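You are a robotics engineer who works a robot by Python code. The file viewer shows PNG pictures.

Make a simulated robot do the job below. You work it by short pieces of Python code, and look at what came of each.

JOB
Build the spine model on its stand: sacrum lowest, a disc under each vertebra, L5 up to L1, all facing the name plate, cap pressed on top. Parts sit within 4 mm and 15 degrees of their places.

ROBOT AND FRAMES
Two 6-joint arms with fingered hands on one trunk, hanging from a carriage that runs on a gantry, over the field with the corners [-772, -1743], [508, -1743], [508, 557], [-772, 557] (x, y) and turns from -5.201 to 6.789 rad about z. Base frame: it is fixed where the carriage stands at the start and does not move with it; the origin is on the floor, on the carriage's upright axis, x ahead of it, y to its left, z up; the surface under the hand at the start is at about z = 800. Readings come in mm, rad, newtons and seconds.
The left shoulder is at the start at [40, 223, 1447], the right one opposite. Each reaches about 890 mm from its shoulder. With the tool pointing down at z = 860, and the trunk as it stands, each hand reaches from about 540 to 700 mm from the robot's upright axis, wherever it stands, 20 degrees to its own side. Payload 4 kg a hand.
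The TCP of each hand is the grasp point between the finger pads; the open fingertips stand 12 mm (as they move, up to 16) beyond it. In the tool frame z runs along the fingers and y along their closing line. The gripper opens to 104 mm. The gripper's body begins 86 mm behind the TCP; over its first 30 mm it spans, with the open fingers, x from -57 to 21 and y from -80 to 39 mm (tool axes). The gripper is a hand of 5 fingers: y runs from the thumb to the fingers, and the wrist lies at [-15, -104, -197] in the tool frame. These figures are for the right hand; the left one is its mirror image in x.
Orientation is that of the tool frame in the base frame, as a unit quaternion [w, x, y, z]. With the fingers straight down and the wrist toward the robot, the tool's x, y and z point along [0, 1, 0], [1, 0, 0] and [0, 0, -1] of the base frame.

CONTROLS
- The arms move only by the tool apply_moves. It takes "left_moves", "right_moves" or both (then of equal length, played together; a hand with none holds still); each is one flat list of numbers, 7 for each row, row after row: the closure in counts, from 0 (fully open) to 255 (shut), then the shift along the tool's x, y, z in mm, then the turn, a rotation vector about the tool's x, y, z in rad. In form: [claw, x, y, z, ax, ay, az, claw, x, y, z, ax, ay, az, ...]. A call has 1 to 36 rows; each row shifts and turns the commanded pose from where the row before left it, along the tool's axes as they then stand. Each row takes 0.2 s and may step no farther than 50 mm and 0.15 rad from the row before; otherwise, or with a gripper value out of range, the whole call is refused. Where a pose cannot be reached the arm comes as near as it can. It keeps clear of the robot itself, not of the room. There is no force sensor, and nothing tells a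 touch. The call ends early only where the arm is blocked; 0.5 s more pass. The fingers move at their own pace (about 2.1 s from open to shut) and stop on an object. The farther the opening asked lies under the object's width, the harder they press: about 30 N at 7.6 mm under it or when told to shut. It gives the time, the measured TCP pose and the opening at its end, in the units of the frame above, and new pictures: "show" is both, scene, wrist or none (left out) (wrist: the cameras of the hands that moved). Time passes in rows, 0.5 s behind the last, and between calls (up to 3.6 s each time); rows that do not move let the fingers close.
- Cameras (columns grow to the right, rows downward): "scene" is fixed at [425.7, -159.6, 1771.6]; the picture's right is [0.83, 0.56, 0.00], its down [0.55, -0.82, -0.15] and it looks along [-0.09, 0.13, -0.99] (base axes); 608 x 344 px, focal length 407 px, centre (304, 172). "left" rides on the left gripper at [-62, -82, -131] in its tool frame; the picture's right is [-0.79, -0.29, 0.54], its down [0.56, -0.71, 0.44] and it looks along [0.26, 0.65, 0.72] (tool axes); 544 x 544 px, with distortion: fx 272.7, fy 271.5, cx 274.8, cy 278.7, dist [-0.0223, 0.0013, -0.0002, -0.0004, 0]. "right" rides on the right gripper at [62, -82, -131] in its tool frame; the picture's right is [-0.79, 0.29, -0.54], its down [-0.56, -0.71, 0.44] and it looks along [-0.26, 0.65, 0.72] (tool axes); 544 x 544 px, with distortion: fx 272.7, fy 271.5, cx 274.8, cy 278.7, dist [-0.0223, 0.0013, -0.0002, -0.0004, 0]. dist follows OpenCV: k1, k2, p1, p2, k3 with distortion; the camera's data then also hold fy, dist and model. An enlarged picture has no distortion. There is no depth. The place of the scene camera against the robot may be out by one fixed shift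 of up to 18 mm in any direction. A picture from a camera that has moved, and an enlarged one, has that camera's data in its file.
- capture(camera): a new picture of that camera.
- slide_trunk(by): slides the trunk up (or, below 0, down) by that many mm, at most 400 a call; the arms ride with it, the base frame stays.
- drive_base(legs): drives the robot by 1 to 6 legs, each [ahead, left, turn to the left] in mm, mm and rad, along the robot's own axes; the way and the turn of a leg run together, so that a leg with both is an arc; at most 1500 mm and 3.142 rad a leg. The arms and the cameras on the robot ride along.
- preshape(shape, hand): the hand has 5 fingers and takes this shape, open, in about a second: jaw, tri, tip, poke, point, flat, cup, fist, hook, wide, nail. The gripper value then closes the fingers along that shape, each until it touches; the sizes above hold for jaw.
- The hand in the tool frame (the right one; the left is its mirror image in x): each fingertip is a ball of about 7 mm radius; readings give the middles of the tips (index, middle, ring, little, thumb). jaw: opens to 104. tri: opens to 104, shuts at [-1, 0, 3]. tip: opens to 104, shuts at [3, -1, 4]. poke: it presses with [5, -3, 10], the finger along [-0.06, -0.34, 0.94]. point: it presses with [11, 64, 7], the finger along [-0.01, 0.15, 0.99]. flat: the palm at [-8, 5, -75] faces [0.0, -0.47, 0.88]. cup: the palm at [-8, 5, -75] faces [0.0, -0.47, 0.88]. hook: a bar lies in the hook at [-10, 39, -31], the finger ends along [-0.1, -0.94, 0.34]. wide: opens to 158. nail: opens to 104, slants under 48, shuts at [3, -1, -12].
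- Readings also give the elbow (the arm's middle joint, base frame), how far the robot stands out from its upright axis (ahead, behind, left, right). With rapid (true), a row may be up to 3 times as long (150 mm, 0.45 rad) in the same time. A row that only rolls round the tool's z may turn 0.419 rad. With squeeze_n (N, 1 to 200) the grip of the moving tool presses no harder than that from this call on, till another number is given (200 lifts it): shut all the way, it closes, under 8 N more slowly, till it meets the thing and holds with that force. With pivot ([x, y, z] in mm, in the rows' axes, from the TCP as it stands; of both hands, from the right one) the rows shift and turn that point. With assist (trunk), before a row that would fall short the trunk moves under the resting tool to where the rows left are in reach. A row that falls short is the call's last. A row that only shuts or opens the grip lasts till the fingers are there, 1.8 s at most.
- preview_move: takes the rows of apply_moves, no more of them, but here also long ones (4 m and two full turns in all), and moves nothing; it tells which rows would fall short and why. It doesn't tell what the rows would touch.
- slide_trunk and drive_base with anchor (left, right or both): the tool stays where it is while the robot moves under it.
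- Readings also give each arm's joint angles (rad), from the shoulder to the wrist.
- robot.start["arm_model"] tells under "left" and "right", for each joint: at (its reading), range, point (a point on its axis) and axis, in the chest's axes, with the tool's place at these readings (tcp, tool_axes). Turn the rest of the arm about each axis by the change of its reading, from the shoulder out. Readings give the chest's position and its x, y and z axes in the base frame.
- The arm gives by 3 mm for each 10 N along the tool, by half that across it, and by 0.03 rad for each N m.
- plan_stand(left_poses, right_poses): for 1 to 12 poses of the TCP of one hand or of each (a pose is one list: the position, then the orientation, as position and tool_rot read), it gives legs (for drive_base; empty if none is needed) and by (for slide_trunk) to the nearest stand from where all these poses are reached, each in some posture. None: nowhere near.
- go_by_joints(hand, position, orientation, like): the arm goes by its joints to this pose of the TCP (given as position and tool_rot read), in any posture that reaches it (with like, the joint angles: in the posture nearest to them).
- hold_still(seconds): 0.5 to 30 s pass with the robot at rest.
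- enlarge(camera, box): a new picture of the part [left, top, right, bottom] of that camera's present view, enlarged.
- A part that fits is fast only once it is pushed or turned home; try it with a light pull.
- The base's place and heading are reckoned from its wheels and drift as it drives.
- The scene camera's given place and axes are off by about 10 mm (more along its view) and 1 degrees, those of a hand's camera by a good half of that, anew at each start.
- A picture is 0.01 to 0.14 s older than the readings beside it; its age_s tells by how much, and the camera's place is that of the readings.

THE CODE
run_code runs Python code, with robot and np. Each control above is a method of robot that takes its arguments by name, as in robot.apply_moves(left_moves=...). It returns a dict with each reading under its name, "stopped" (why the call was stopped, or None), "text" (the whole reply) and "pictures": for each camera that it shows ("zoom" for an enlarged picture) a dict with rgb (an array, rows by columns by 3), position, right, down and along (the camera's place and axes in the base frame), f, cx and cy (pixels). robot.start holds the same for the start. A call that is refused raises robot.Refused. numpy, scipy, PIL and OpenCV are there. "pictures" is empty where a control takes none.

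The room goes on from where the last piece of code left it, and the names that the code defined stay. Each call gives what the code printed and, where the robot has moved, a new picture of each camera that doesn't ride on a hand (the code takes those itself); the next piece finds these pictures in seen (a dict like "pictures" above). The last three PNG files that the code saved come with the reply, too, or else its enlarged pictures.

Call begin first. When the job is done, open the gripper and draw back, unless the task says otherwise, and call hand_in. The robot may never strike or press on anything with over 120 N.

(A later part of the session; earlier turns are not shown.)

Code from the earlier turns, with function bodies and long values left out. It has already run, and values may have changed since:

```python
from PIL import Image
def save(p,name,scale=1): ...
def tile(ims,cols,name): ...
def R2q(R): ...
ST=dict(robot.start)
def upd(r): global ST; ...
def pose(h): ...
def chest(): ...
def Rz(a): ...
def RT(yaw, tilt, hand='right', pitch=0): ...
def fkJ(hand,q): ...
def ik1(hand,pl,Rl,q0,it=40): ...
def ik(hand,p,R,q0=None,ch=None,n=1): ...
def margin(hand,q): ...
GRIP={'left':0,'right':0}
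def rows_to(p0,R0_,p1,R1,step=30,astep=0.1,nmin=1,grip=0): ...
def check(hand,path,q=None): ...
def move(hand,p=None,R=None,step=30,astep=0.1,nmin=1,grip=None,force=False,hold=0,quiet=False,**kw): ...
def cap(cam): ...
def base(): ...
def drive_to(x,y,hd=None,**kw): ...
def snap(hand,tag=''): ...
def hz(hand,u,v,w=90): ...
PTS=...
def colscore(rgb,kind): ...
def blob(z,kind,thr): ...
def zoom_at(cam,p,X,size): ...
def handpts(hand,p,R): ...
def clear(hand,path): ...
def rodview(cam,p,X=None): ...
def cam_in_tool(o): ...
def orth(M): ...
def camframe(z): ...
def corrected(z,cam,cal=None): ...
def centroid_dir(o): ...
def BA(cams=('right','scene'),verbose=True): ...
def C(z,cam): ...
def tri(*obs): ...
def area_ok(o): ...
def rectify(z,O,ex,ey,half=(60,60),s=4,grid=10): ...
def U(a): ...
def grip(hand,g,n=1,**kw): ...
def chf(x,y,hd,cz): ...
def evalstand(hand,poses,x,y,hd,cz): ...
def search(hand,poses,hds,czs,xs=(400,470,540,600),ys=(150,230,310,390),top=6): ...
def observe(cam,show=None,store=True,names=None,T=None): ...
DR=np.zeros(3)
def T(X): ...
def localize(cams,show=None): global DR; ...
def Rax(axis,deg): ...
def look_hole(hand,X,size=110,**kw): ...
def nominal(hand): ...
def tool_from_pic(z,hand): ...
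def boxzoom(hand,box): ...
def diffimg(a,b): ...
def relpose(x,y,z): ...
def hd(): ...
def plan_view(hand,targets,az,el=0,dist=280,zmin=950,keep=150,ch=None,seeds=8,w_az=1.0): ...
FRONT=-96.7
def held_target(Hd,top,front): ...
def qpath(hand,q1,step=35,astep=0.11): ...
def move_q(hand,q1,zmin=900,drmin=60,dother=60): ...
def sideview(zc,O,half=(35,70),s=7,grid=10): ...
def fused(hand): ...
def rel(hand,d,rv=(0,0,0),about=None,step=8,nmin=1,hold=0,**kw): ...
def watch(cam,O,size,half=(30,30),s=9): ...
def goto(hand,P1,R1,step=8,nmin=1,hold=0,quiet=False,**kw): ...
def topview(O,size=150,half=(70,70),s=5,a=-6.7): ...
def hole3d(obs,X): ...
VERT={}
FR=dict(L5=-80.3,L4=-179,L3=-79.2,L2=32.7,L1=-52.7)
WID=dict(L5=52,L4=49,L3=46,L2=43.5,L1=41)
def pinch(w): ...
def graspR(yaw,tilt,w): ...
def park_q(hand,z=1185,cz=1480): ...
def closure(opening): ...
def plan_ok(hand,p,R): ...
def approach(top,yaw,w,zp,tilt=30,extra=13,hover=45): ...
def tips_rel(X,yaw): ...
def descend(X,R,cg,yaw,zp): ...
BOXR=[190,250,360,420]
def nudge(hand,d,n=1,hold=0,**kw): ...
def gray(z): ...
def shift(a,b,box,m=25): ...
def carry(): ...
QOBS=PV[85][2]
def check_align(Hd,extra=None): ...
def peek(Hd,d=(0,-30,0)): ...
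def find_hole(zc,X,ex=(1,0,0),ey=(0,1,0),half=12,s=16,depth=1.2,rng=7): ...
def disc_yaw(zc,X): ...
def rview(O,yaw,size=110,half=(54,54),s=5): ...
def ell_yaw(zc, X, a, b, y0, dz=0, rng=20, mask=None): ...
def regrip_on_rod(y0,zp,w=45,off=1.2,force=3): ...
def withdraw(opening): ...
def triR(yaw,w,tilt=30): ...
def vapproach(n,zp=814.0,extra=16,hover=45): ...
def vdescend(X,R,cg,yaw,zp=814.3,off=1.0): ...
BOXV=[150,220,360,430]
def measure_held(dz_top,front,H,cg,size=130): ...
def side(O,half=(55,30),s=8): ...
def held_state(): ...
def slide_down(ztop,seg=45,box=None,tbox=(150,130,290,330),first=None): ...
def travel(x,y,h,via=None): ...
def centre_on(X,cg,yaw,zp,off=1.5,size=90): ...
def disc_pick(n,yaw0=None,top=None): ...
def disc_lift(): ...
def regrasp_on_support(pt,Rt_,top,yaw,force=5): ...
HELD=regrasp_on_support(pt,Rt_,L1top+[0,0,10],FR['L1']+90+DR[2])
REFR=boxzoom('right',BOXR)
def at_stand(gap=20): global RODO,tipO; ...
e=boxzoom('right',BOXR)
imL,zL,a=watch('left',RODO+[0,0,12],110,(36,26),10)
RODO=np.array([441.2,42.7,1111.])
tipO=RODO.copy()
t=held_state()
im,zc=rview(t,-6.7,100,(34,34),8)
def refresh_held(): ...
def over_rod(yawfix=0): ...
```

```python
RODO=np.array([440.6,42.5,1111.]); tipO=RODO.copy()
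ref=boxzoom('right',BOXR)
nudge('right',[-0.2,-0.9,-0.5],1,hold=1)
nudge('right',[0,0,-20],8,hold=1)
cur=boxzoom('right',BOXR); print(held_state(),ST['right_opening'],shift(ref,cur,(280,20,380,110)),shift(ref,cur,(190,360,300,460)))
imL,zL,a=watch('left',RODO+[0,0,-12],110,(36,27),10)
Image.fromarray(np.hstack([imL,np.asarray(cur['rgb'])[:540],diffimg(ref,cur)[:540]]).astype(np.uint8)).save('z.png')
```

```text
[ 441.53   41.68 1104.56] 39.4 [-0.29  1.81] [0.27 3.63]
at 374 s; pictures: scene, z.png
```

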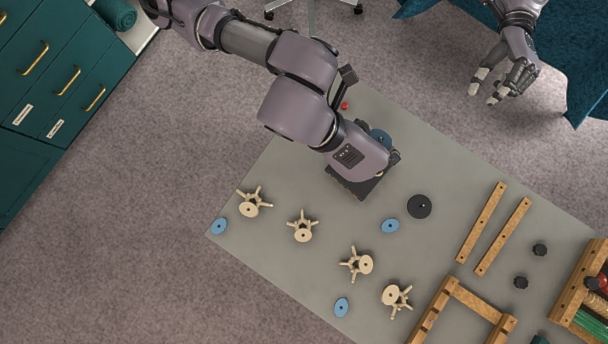

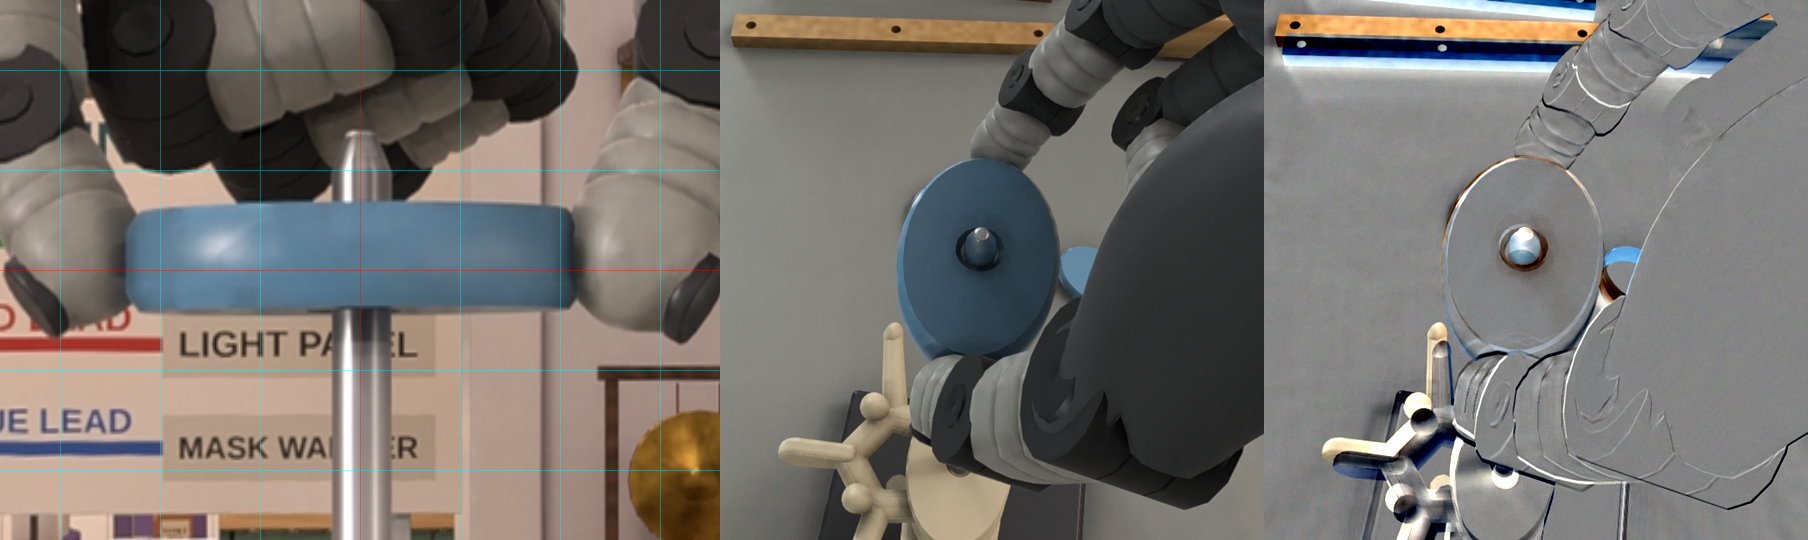

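```python
RODO=np.array([440.3,42.2,1111.])
ref,cur=slide_down(967,seg=36,box=BOXR,tbox=(280,20,380,110))
imL,zL,a=watch('left',RODO*[1,1,0]+[0,0,958],110,(36,27),10)
im,zc=rview(held_state(),-6.7,100,(34,34),8)
Image.fromarray(np.hstack([imL,im[:540],diffimg(ref,cur)[:540]]).astype(np.uint8)).save('z.png')
```

```text
top [ 439.99   42.61 1069.31] shift px [0.36 0.98] open 39.4
top [ 440.63   41.97 1032.85] shift px [0.18 0.49] open 39.4
top [440.52  42.03 996.25] shift px [0.24 0.36] open 39.3
top [440.47  42.51 966.61] shift px [0.39 0.29] open 39.3
at 381 s; pictures: scene, z.png
```

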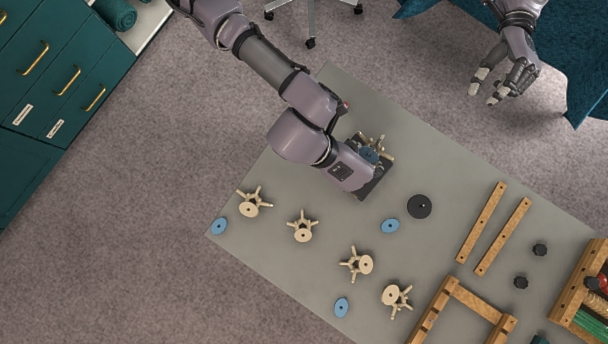

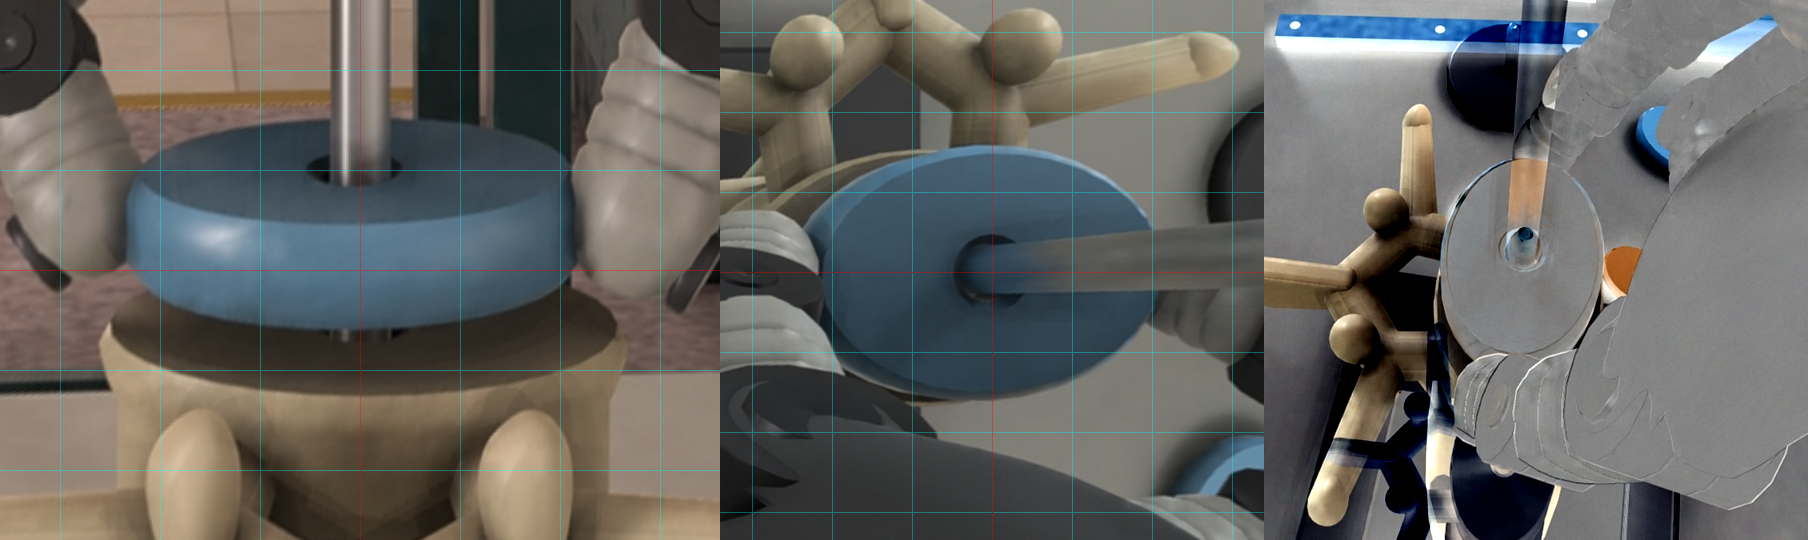

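```python
def finish(dz,w,ztop):
    nudge('right',[0,0,-dz],3,hold=1)
    i1=side(RODO*[1,1,0]+[0,0,ztop-15],(50,34),6)
    grip('right',closure(w+5),2)
    withdraw(w+14)
    move('right',[470,-150,1170],quiet=True)
    i2=side(RODO*[1,1,0]+[0,0,ztop-15],(50,34),6)
    im1,zS=topview([441.2,41.9,ztop],half=(60,60))
    tile([i1,i2,im1],3,'z.png'); return zS
zS=finish(4.4,45,961.5); print(disc_yaw(zS,np.array([441.2,41.9,961.5])))
```

```text
(np.float64(-2.5126609919444496), array([ 0.76, -0.73]))
at 389 s; pictures: scene, z.png
```

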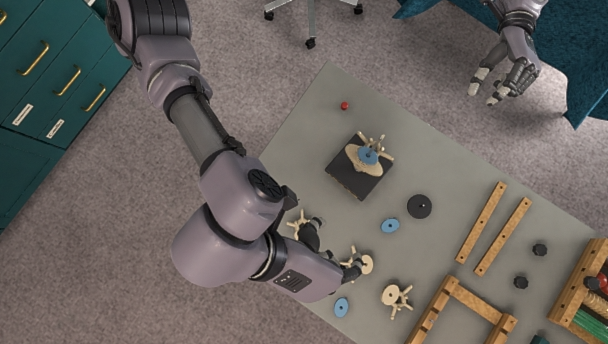

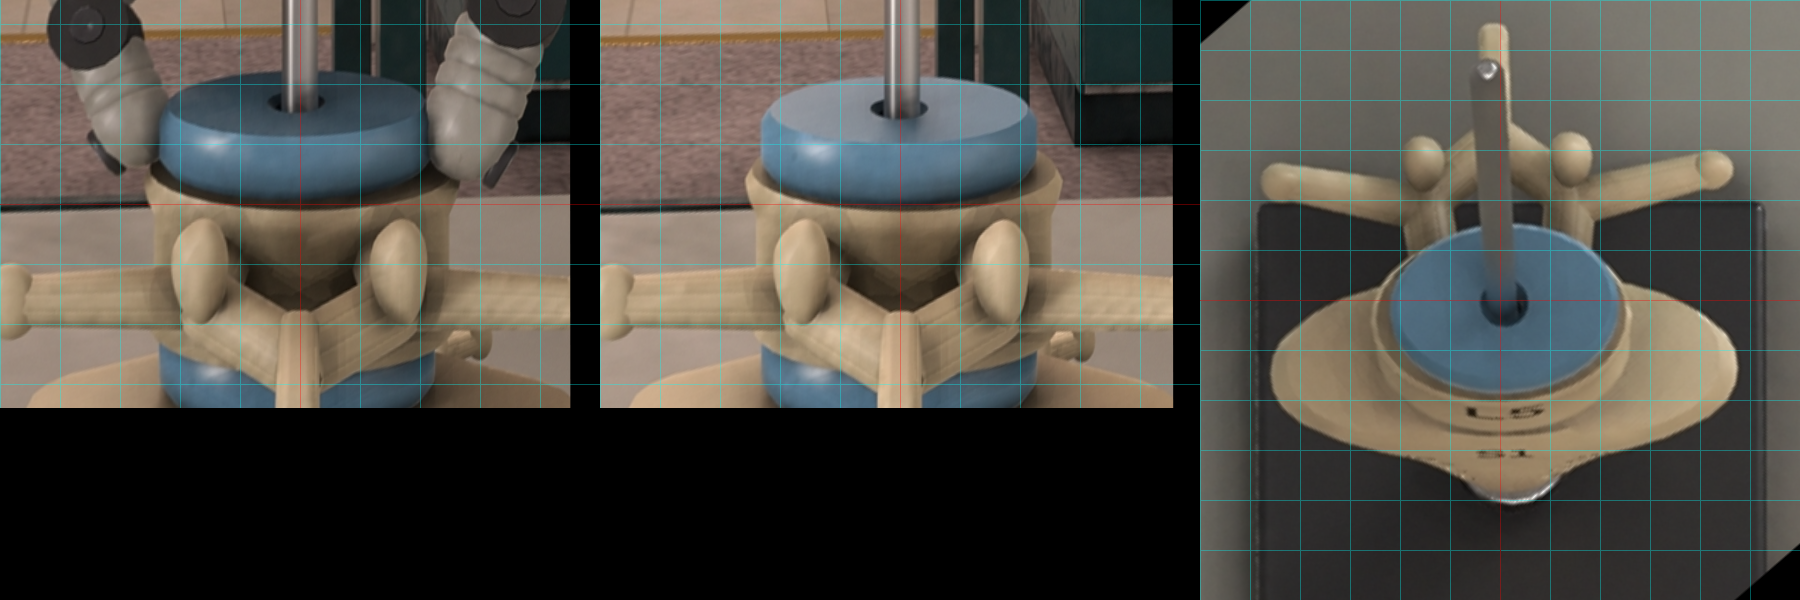

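```python
PTS.pop('d2',None)
Rg,cg,_=triR(FR['L4']+90,46)
o=search('right',[(VERT['L4']+[0,0,zz],Rg) for zz in (-8,120)],(-65,-55,-45,-35,-25,-15),(1480,1540),xs=(400,470,540,600,660),ys=(50,150,230,310,390,470))
print()
o=search('left',[(VERT['L4']+[0,0,zz],RT(-89,5,'left')) for zz in (-8,60)]+[(VERT['L4']+[-20,40,zz],RT(y,5,'left')) for y,zz in ((-50,60),(-10,60),(-10,-8))],(-65,-55,-45,-35,-25,-15),(1480,1420))
```

```text
(np.float64(0.51), 377, 312, -15, 1480, 400, 390, array([-0.34,  0.14,  0.  ,  1.74, -0.58, -0.86,  1.82]))
(np.float64(0.49), 310, 330, -15, 1480, 470, 390, array([-0.13,  0.12,  0.  ,  1.57, -0.56, -0.88,  1.76]))
(np.float64(0.41), 398, 389, -15, 1480, 400, 470, array([-0.35,  0.39,  0.  ,  1.67, -0.4 , -0.81,  1.91]))
(np.float64(0.37), 330, 407, -15, 1480, 470, 470, array([-0.13,  0.32,  0.  ,  1.51, -0.38, -0.82,  1.79]))
(np.float64(0.36), 431, 282, -25, 1480, 400, 310, array([-0.36, -0.05,  0.  ,  1.79, -0.62, -0.76,  1.57]))
(np.float64(0.36), 368, 311, -25, 1480, 470, 310, array([-0.16, -0.04,  0.  ,  1.63, -0.6 , -0.8 ,  1.54]))

(np.float64(0.63), 55, -112, -45, 1420, 470, 390, array([-0.14,  0.23,  0.  ,  1.49, -0.17, -0.8 ,  0.82]))
(np.float64(0.62), 135, -353, -25, 1420, 400, 390, array([-0.35,  0.41,  0.  ,  1.65,  0.22, -0.66,  0.43]))
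(np.float64(0.61), 111, -258, -35, 1420, 400, 390, array([-0.36,  0.33,  0.  ,  1.66, -0.  , -0.7 ,  0.68]))
(np.float64(0.6), 104, -161, -45, 1420, 400, 390, array([-0.35,  0.27,  0.  ,  1.65, -0.19, -0.77,  0.9 ]))
(np.float64(0.59), 54, -218, -35, 1420, 470, 390, array([-0.14,  0.29,  0.  ,  1.5 ,  0.03, -0.75,  0.58]))
(np.float64(0.58), 114, -64, -55, 1420, 400, 390, array([-0.33,  0.2 ,  0.  ,  1.64, -0.34, -0.85,  1.09]))
at 389 s; pictures: none, as the robot has not moved
```

```python
def armclear(hand,q,ch):
    c,Cc=ch; Tt,Rt,J,Pj=fkJ(hand,q); Pj=c+Pj@Cc.T
    X=np.array([Pj[a]+(Pj[b]-Pj[a])*t for a,b in((1,2),(2,4)) for t in np.linspace(0,1,8)])
    Xh,r=handpts(hand,c+Cc@Tt,Cc@Rt); X=np.r_[X,Xh]; r=np.r_[[60]*16,r]
    dh=np.hypot(X[:,0]-441,X[:,1]-42)
    return min((np.hypot(dh,np.maximum(X[:,2]-1111,0))-r).min(),(np.hypot(np.maximum(dh-55,0),np.maximum(X[:,2]-STACK,0))-r).min())
STACK=965
def search2(hand,poses,hds,cz=1480,xs=(400,470,540,600),ys=(230,310,390,470,550),top=6,need=60):
    s=1 if hand=='left' else -1; out=[]; p=np.array(poses[0][0],float)
    for h_ in hds:
        for rx in xs:
            for ry in ys:
                b=p-Rz(h_)@np.array([rx,s*ry,0])
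                if not(-400<b[0]<495 and -900<b[1]<545) or np.hypot(b[0]-441,b[1]-42)<260: continue
                ch=chf(b[0],b[1],h_,cz); q=np.array([0.3,0.3,0,1.4,0.3,-1.2,0.3]); m=9; cl=999
                for pp,R in poses:
                    q,e=ik(hand,pp,R,q0=q,ch=ch,n=1)
                    if e>1 or q[5]>0: m=-1;break
                    m=min(m,margin(hand,q),q[3]-0.45); cl=min(cl,armclear(hand,q,ch))
                if m>0 and cl>need: out.append((round(float(m),2),round(b[0]),round(b[1]),h_,rx,ry,round(cl),np.round(q,2)))
    out.sort(key=lambda t:-t[0])
    for o in out[:top]: print(o)
    return out
o=search2('right',[(VERT['L4']+[0,0,zz],Rg) for zz in (-8,120)],(-15,-5,5,15,25,35,45))
```

```text
at 389 s; pictures: none, as the robot has not moved
```

```python
L4=VERT['L4']
print('left, from above'); 
o=search2('left',[(L4+[0,0,zz],RT(-89,5,'left')) for zz in (-8,100)]+[(L4+[0,0,zz],RT(y,5,'left')) for y,zz in ((-50,60),(0,60),(0,-8))],(-55,-45,-35,-25,-15),ys=(230,310,390))
print('right, reversed');
o=search2('right',[(L4+[0,0,zz],RT(91,5)) for zz in (-8,100)]+[(L4+[0,0,zz],RT(y,5)) for y,zz in ((130,60),(170,60),(170,-8))],(75,90,105,120),ys=(150,230,310,390))
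print('right, low tilt');
o=search2('right',[(L4+[0,0,zz],RT(-89,0)) for zz in (-8,100)]+[(L4+[0,0,zz],RT(y,0)) for y,zz in ((-50,60),(0,60),(0,-8))],(-45,-30,-15,0,15,30),need=40)
im1,zS=topview([640,-150,826],size=260,half=(120,120),s=4,a=0); save({'rgb':im1},'z.png')
```

```text
left, from above
right, reversed
(0.47, 353, -568, 90, 400, 310, 181, array([ 0.24,  0.28,  0.  ,  1.01,  0.94, -1.4 , -1.68]))
(0.47, 467, -635, 105, 400, 310, 181, array([ 0.13,  0.3 ,  0.  ,  1.16,  0.99, -1.25, -1.43]))
(0.46, 389, -655, 105, 400, 390, 181, array([ 0.25,  0.43,  0.  ,  0.91,  1.13, -1.26, -1.62]))
(0.33, 433, -568, 90, 400, 230, 181, array([ 0.18,  0.13,  0.  ,  1.16,  0.8 , -1.39, -1.56]))
(0.31, 260, -474, 75, 400, 310, 181, array([ 0.36,  0.25,  0.  ,  0.84,  0.84, -1.51, -1.93]))
(0.3, 337, -495, 75, 400, 230, 181, array([ 0.28,  0.11,  0.  ,  1.01,  0.74, -1.51, -1.8 ]))
right, low tilt
(0.35, 175, 105, 15, 400, 390, 60, array([-0.16,  0.21,  0.  ,  1.35, -0.01, -0.57,  0.37]))
(0.23, 81, 39, 30, 400, 470, 81, array([-0.11,  0.32,  0.  ,  1.2 , -0.11, -0.56,  0.72]))
(0.22, 121, -30, 30, 400, 390, 97, array([-0.14,  0.16,  0.  ,  1.3 , -0.32, -0.63,  0.8 ]))
(0.2, 161, -100, 30, 400, 310, 105, array([-0.15, -0.01,  0.  ,  1.32, -0.53, -0.66,  0.86]))
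(0.08, 201, -169, 30, 400, 230, 114, array([-0.15, -0.18,  0.  ,  1.29, -0.77, -0.66,  0.95]))
(0.04, 128, 10, 15, 470, 310, 84, array([ 0.03,  0.03,  0.  ,  1.18, -0.24, -0.6 ,  0.42]))
at 389 s; pictures: z.png
```

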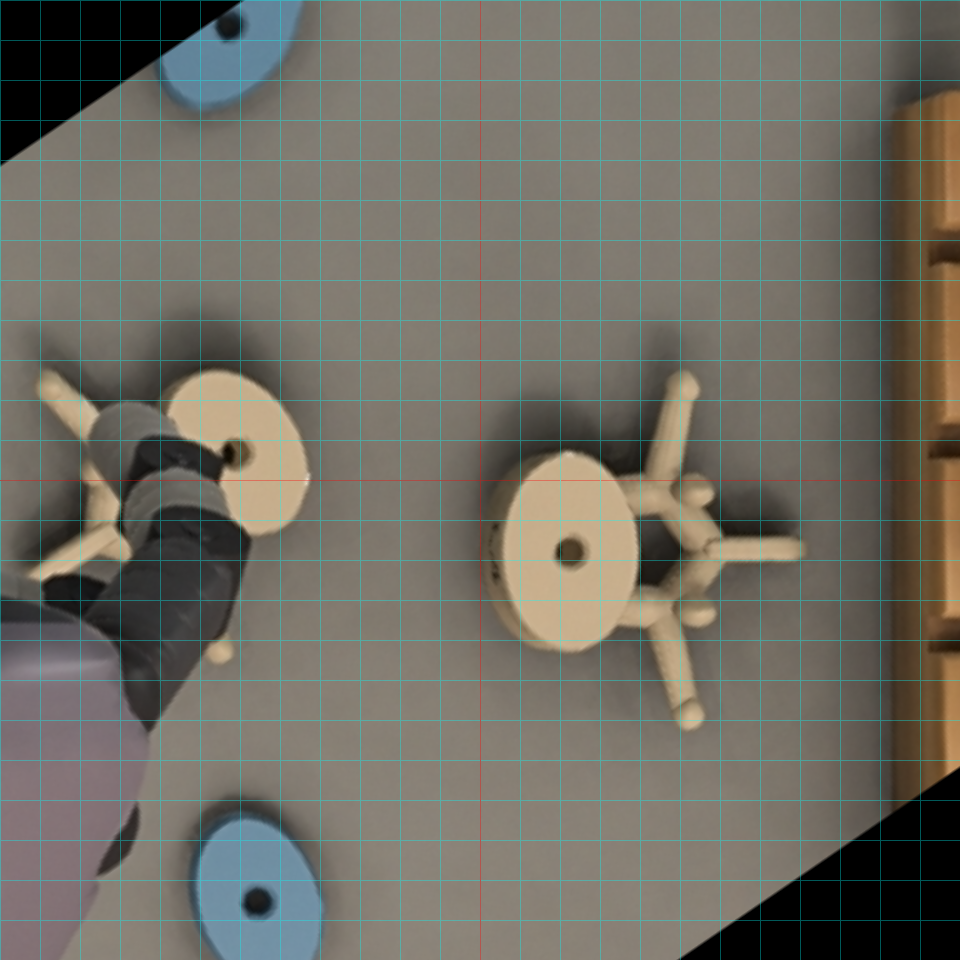

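```python
R_a=triR(-89,46,0)[0]; R_b=triR(0,46,0)[0]; R_c=triR(0,46,30)[0]
poses=[(L4+[0,0,zz],R_a) for zz in (-8,110)]+[(L4+[0,0,40],triR(-45,46,0)[0]),(L4+[0,0,40],R_b),(L4+[0,0,-8],R_b),(L4+[0,0,-8],R_c),(L4+[0,0,120],R_c)]
for cz in (1440,1480):
    o=search2('right',poses,(10,15,20,25,30),cz=cz,xs=(340,370,400,430),ys=(360,400,440,480),need=65,top=4)
```

```text
(0.21, 122, 61, 20, 430, 400, 69, array([-0.34,  0.67,  0.  ,  1.83,  0.71, -0.61,  0.64]))
(0.19, 135, 23, 20, 430, 360, 73, array([-0.33,  0.55,  0.  ,  1.89,  0.58, -0.7 ,  0.66]))
(0.18, 164, 33, 20, 400, 360, 69, array([-0.44,  0.59,  0.  ,  1.95,  0.55, -0.63,  0.72]))
(0.18, 150, 71, 20, 400, 400, 66, array([-0.46,  0.73,  0.  ,  1.89,  0.67, -0.53,  0.73]))
(0.33, 183, 76, 15, 400, 360, 65, array([-0.38,  0.55,  0.  ,  1.82,  0.75, -0.6 ,  0.43]))
(0.31, 154, 68, 15, 430, 360, 65, array([-0.27,  0.52,  0.  ,  1.76,  0.76, -0.66,  0.39]))
(0.29, 150, 71, 20, 400, 400, 70, array([-0.4 ,  0.63,  0.  ,  1.77,  0.74, -0.52,  0.54]))
(0.28, 164, 33, 20, 400, 360, 82, array([-0.39,  0.51,  0.  ,  1.83,  0.6 , -0.59,  0.58]))
at 389 s; pictures: none, as the robot has not moved
```

```python
upd(robot.preshape(shape='tri',hand='right')); GRIP['right']=0
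travel(155,55,18)
p=localize(['left','right'])
def qsolve(hand,p,R,seed=[0.0,0.3,0,1.4,0.0,-0.8,0.5]):
    q,e=ik(hand,p,R,q0=seed); assert e<1; return q
def qclear(hand,q1):
    q0=np.array(ST[hand+'_joint angles']); return round(min(armclear(hand,q0+(q1-q0)*t,chest()) for t in np.linspace(0,1,25)))
yaw=FR['L4']+90+DR[2]; Rg,cg,tp=triR(yaw,46,0); X=T(L4); X[2]=826.3
tg=np.array([X[0],X[1],814.])-Rg@cg
q1=qsolve('right',tg+[0,0,120],Rg); print(q1,qclear('right',q1),qsolve('right',tg,Rg,q1),tp@Rg.T)
```

```text
rows 18 zmin 1012 rod 244 other 391
left [ 548.3  684.6 1181. ] [0.33, 0.686, 0.0, 1.806, 1.176, -1.384, 0.25]
rows 6 zmin 1174 rod 87 other 620
right [ 437.1   14.  1185. ] [0.323, 0.698, 0.0, 1.819, 1.183, -1.375, 0.255]
base [149.0, 43.4, 0.319] chest [146.8, 43.3, 1478.8] R [767.3, -111.5, 1185.5] L [551.4, 534.8, 1182.4]
left []
right [('d5', 1.0)]
DR [-0.22  0.09 -0.03] res [array([ 0., -0.])]
[ 0.18 -0.04  0.    1.32 -0.68 -1.71  1.86] 79 [ 0.29 -0.03  0.    0.77 -0.68 -1.36  2.14] [[  8.8  -29.45  -3.64]
 [ -9.2  -29.74  -3.34]
 [ -0.51  30.42  -3.49]]
at 403 s; pictures: scene, 918_zoom.png
```

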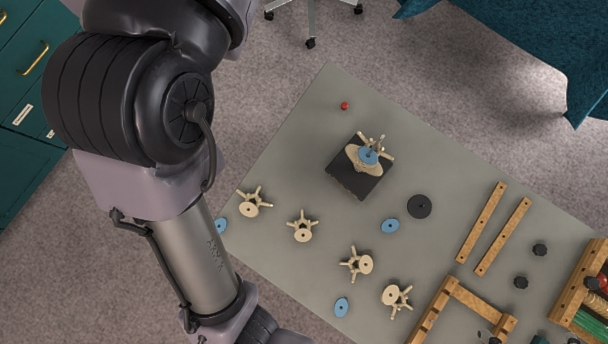

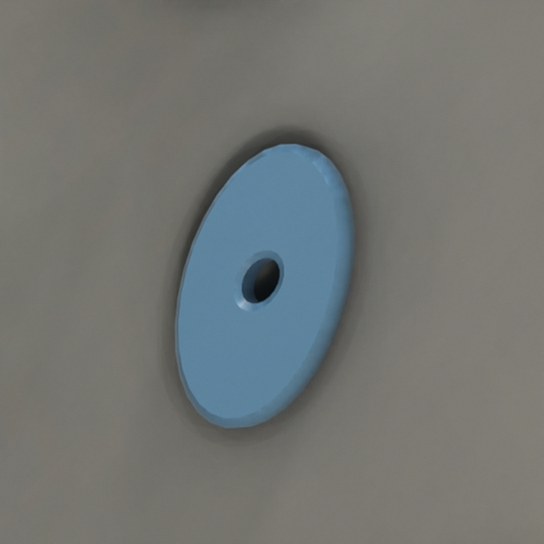

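```python
GRIP['right']=closure(WID['L4']+15)
move_q('right',q1,zmin=880)
goto('right',tg+[0,0,45],Rg,step=20,hold=1,squeeze_n=10)
h,p,zc,im=look_hole('right',X,130); print(h,X)
Image.fromarray(np.hstack([rectify(zc,h[0],U(yaw),U(yaw+90),(54,54),5),np.asarray(p['rgb'])[:540]]).astype(np.uint8)).save('z.png')
X=h[0]
```

```text
rows 22 zmin 920 rod 170 other 528
right [ 662.  -170.3  940.1] [0.176, -0.04, 0.0, 1.328, -0.681, -1.705, 1.859]
right [ 662.3  -167.01  860.91] err [-0.33  1.62 -1.57] rot [ 0.16  0.43 -0.2 ] open 64.6
(array([ 661.66, -167.02,  826.3 ]), 35.1) [ 662.28 -168.21  826.3 ]
at 411 s; pictures: scene, z.png
```

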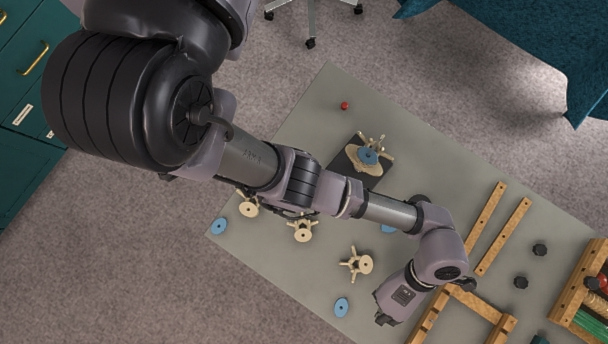

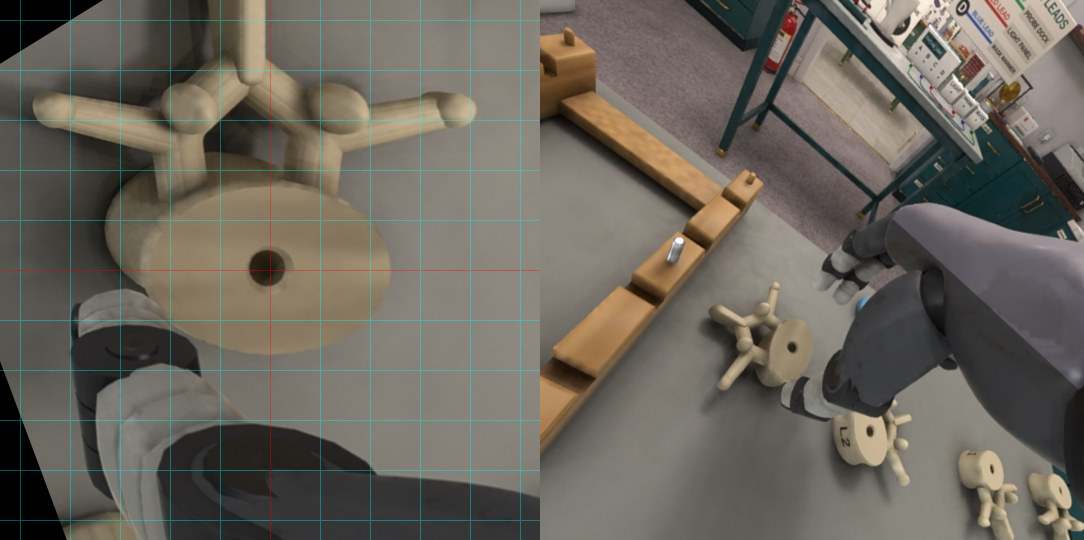

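```python
def vgrip(n,lift=12):
    a0=boxzoom('right',BOXV)
    grip('right',closure(WID[n]+3),2); grip('right',255,3,squeeze_n=8)
    b0=boxzoom('right',BOXV); Pg,_=fused('right'); o=ST['right_opening']
    nudge('right',[0,0,lift],4,hold=3)
    c0=boxzoom('right',BOXV); print(Pg,o,ST['right_opening'],ST['right_fingertips'][:2],ST['right_fingertips'][4])
    tile([c0['rgb'],diffimg(a0,b0),diffimg(b0,c0)],3,'g.png')
    return Pg,o>WID[n]-10 and abs(ST['right_opening']-o)<2
im=vdescend(X,Rg,cg,yaw,zp=814.5,off=0)
Pg,ok=vgrip('L4'); assert ok
HELD,im0=measure_held(826.3-Pg[2],yaw-90,26,cg)
nudge('right',[0,0,24],4)
pt,Rt_=held_target(HELD,[662,-175,826.3],-90)
print(plan_ok('right',pt+[0,0,36],Rt_))
move('right',pt+[0,0,36],Rt_,astep=0.07)
print(armclear('right',np.array(ST['right_joint angles']),chest()))
im,zc=rview(held_state(),0,130)
tile([im0,im],2,'z.png')
```

```text
final nudge [ 0.18  0.51 -3.29] (array([ 661.47, -167.83,  826.17]), 35.5)
[ 661.   -167.31  818.04] [ 662.01 -167.44  817.99]
[ 661.13 -167.4   818.12] 43.1 43.1 [[8.3, 28.8, 3.3], [-10.5, 26.5, 3.6]] [-0.3, -28.7, 2.8]
held {'top': array([-0.36,  2.23, -8.14]), 'up': array([ 0.  ,  0.02, -1.  ]), 'front': array([-1., -0., -0.]), 'H': 26} score 31.4
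((True, array([-0.16,  0.17,  0.  ,  1.47, -0.12, -0.69,  0.46]), (np.float64(0.36), np.float64(0.14))), (842, 136))
right at [ 659.7 -175.2  852.2] err [-0.23 -0.58 -1.92] rot err [ 0.02 -0.24 -0.26] open 43.0 (np.float64(0.36), np.float64(0.1))
117.71156513802444
at 426 s; pictures: scene, g.png, z.png
```

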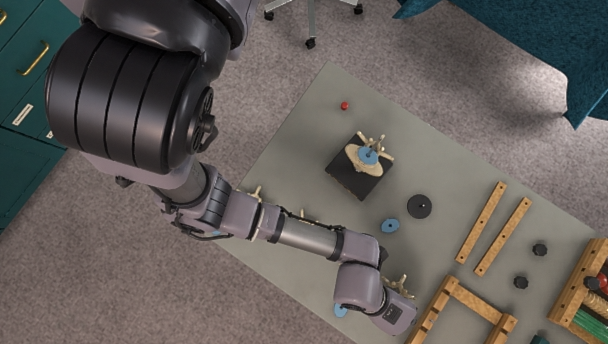

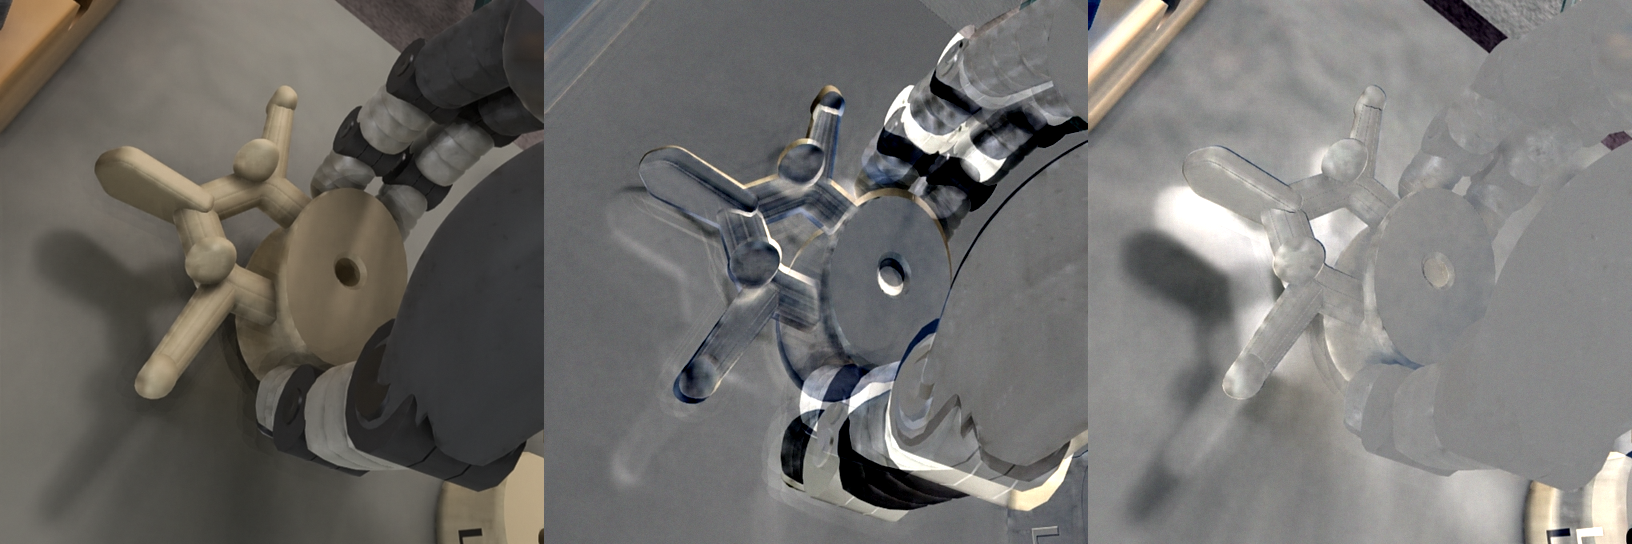

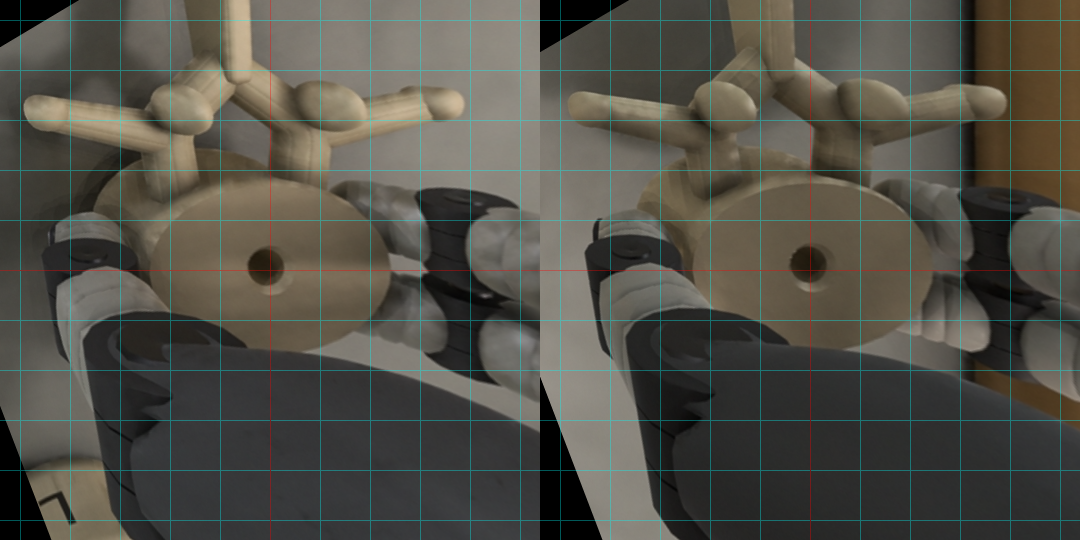

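```python
goto('right',pt+[0,0,6],Rt_,step=8,hold=1,quiet=True); goto('right',pt+[0,0,0.2],Rt_,step=3,hold=1)
grip('right',closure(WID['L4']+15),2)
nudge('right',[0,0,45],4)
FR['L4']=-89.5; VERT['L4']=np.array([662.3,-174.5,826.3])
yaw=FR['L4']+90; Rg,cg,tp=triR(yaw,46); X=VERT['L4'].copy(); tg=np.array([X[0],X[1],814.])-Rg@cg
print(plan_ok('right',tg+[0,0,45],Rg))
goto('right',tg+[0,0,45],Rg,step=20,hold=1)
h,p,zc,im=look_hole('right',X,130); print(h,X); X=h[0]
im0=rectify(zc,h[0],U(yaw),U(yaw+90),(54,54),5)
im=vdescend(X,Rg,cg,yaw,zp=814.5)
tile([im0,im],2,'z.png')
```

```text
right [ 659.92 -174.38  818.99] err [-0.01  0.24  0.67] rot [0.07 0.37 0.21] open 43.0
((True, array([-0.2 ,  0.42,  0.  ,  1.47,  0.89, -0.52,  0.13]), (np.float64(0.52), np.float64(0.21))), (850, 180))
right [ 662.38 -174.77  861.63] err [-0.35  1.16 -0.57] rot [-0.1  -0.02 -0.22] open 64.9
(array([ 660.74, -175.75,  826.3 ]), 26.7) [ 662.3 -174.5  826.3]
final nudge [ 0.52  1.4  -3.83] (array([ 661.67, -176.12,  826.52]), 28.5)
[ 661.51 -176.44  817.52] [ 661.16 -176.18  817.7 ]
at 437 s; pictures: scene, z.png
```

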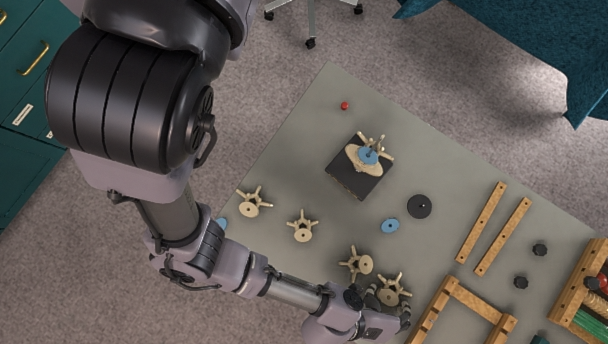

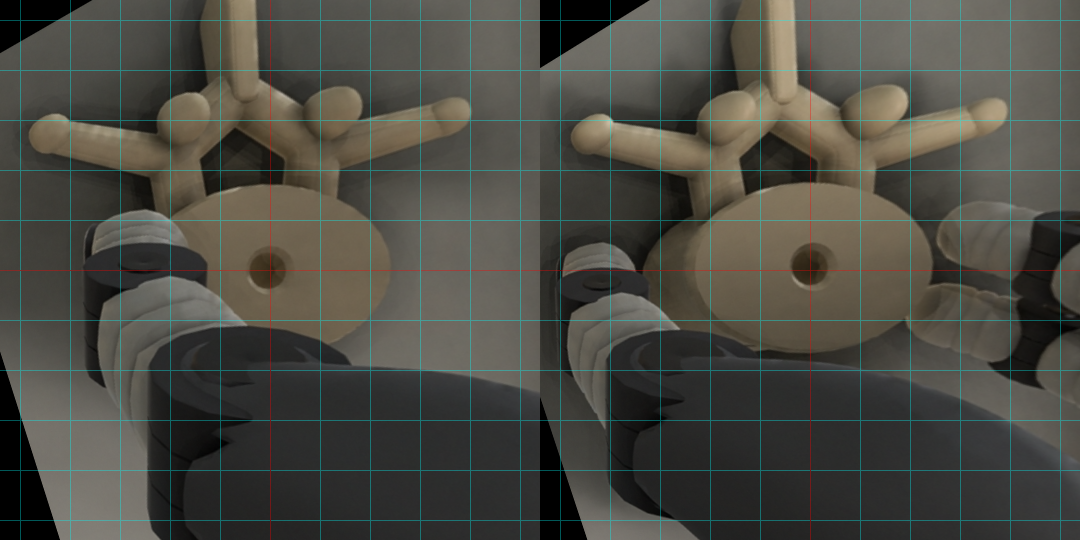

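```python
Pg,ok=vgrip('L4'); assert ok
HELD,im0=measure_held(826.3-Pg[2],yaw-90+2.3,26,cg)
save({'rgb':im0},'z.png'); REFV=boxzoom('right',BOXV)
```

```text
[ 661.56 -176.52  817.41] 43.2 43.1 [[7.9, 28.6, 4.6], [-10.2, 27.4, 3.3]] [0.2, -29.8, 2.7]
held {'top': array([ 4.77,  1.77, -7.46]), 'up': array([ 0.5 ,  0.02, -0.87]), 'front': array([-0.87,  0.03, -0.5 ]), 'H': 26} score 30.0
at 441 s; pictures: scene, g.png, z.png
```

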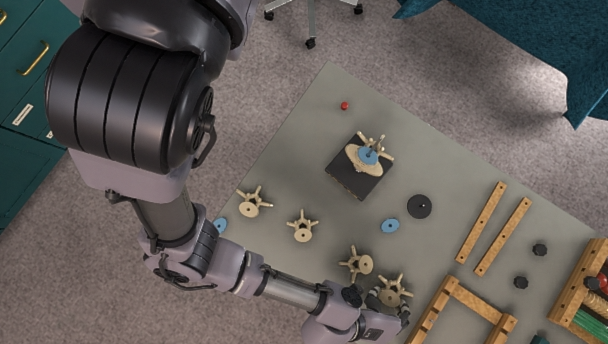

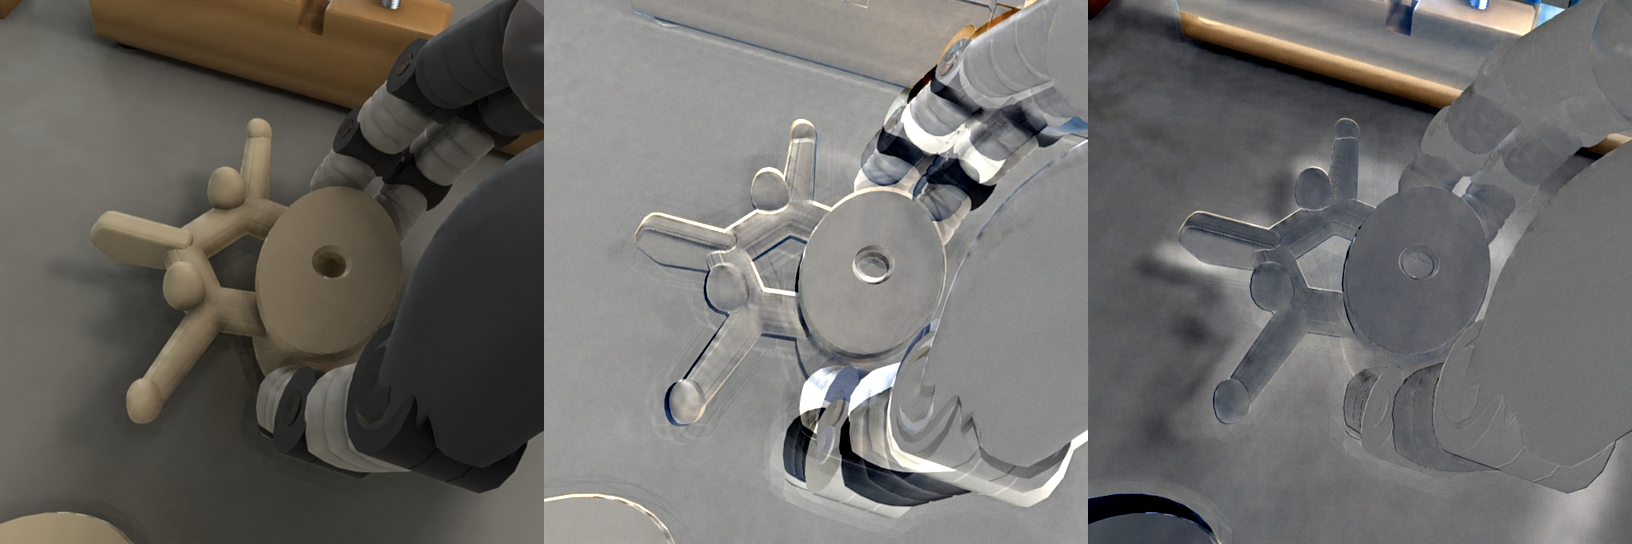

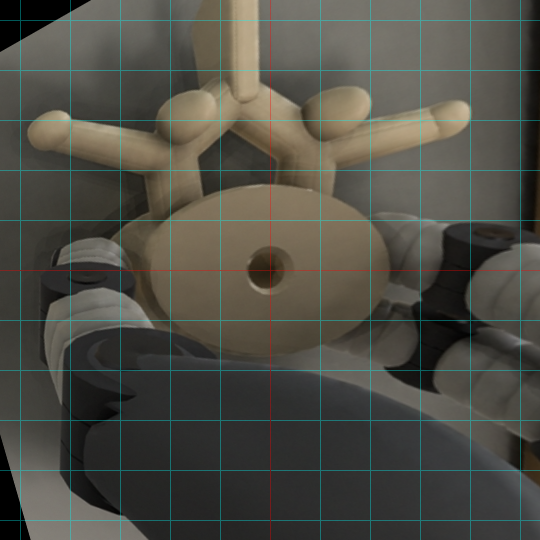

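```python
def turn_held(d):
    HELD['front']=Rax(HELD['up'],d)@HELD['front']
turn_held(1.7)
carry()
im=at_stand()
e=boxzoom('right',BOXV); print(ST['right_opening'])
tile([im,e['rgb'],diffimg(REFV,e)],3,'z.png')
```

```text
((True, array([ 0.17,  0.57,  0.  ,  2.05,  0.88, -1.33,  0.51]), (np.float64(0.46), np.float64(0.09))), (916, 224))
right at [ 733.5  -71.3 1168.3] err [ 1.24 -1.65 -2.81] rot err [0.01 0.2  0.12] open 43.6 (np.float64(0.46), np.float64(0.07))
base [-40.6, 447.5, -0.176] chest [-43.2, 449.8, 1480.1] R [418.3, 67.1, 1168.0] L [547.8, 688.8, 1183.2]
rows 18 zmin 993 rod 212 other 174
left [ 552.2  243.3 1050.6] [0.677, -0.155, 0.0, 0.611, 1.756, -1.005, -1.361]
42.5
at 456 s; pictures: scene, z.png
```

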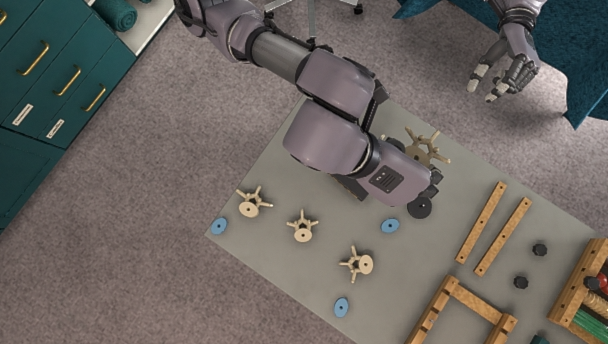

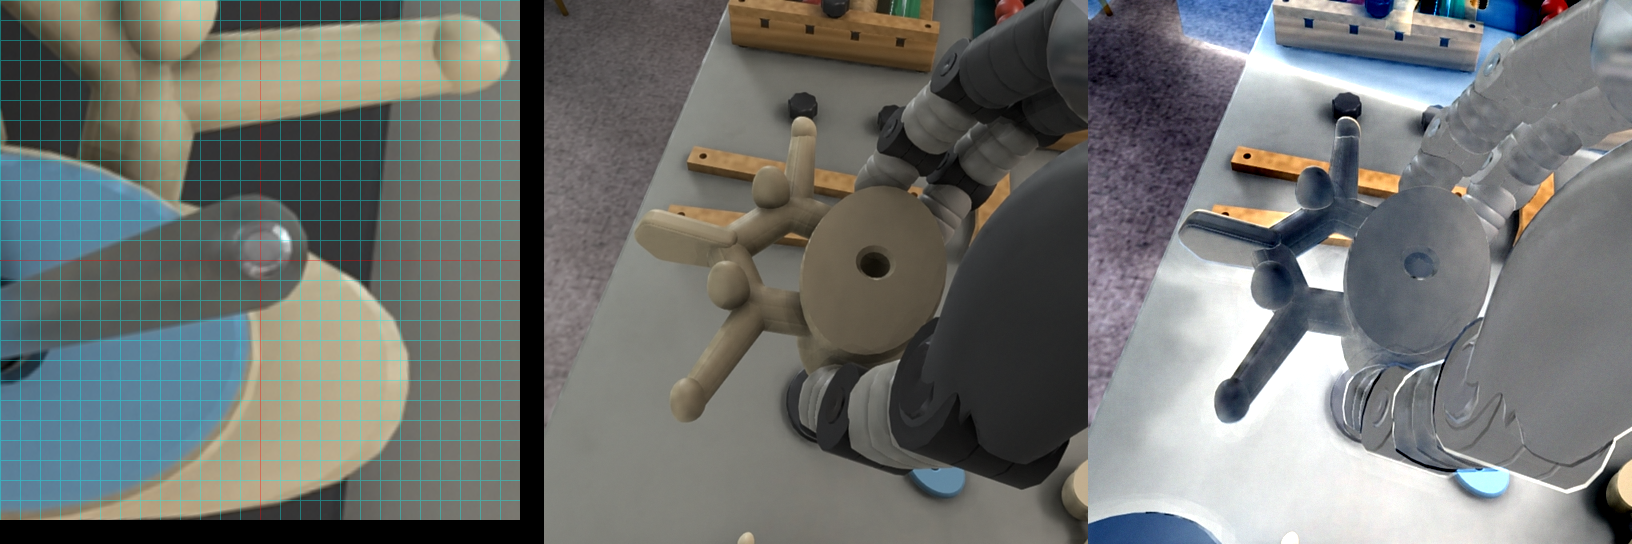

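```python
RODO=RODO+[0.3,0.5,0]; tipO=RODO.copy()
h=over_rod()
```

```text
held moved [-0.06  0.06  0.  ] 41.1
right [ 438.56   42.44 1133.94] err [-0.5  -0.08  0.83] rot [ 0.39  0.14 -0.04] open 42.5
left image right dir -184 | right image right dir -91 | hole (array([ 441.19,   42.23, 1143.56]), 41.3) rod [ 440.6   42.7 1111. ] bottom gap 6.6
at 459 s; pictures: scene, al.png
```

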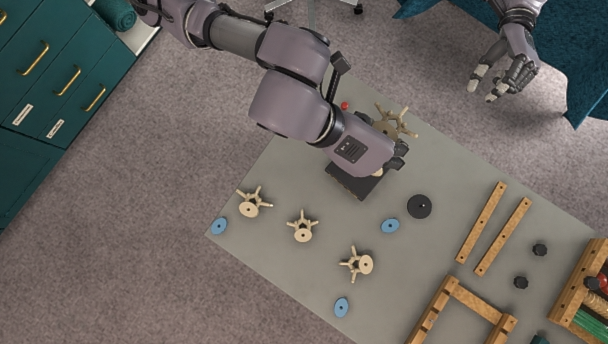

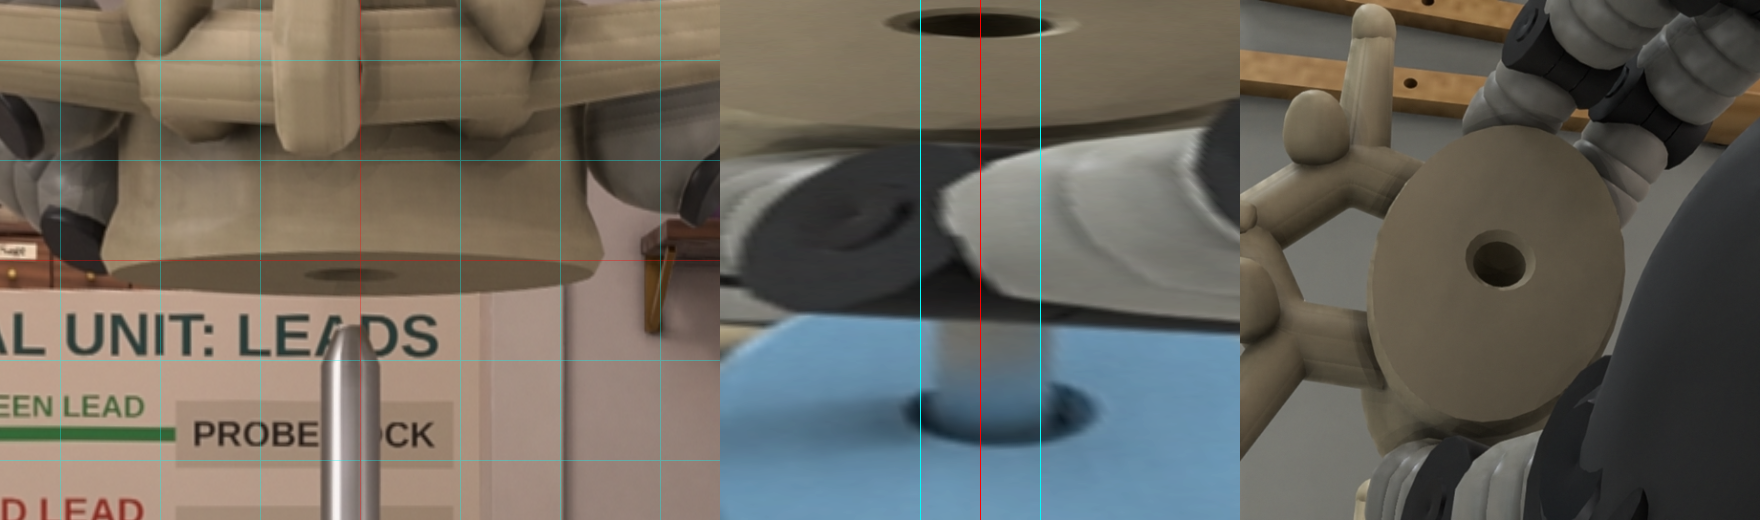

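```python
RODO=np.array([440.7,42.0,1111.])
def down_report(ztop_seat,box=None,tbox=(150,130,290,330),seg=45,first=36):
    ref,cur=slide_down(ztop_seat+6,first=first,box=box,tbox=tbox,seg=seg)
    imL,zL,a=watch('left',RODO*[1,1,0]+[0,0,ztop_seat-12],130,(40,27),10)
    im,zc=rview(held_state(),-6.7,130)
    Image.fromarray(np.hstack([imL,im[:540],diffimg(ref,cur)[:540]]).astype(np.uint8)).save('z.png')
down_report(987)
```

```text
top [ 440.63   42.51 1106.27] shift px [-0.26  3.37] open 42.4
top [ 439.64   42.16 1061.86] shift px [0.   1.23] open 42.4
top [ 440.99   41.75 1014.51] shift px [-0.45  2.65] open 42.1
top [440.93  42.73 994.62] shift px [-0.33  3.83] open 42.1
at 467 s; pictures: scene, z.png
```

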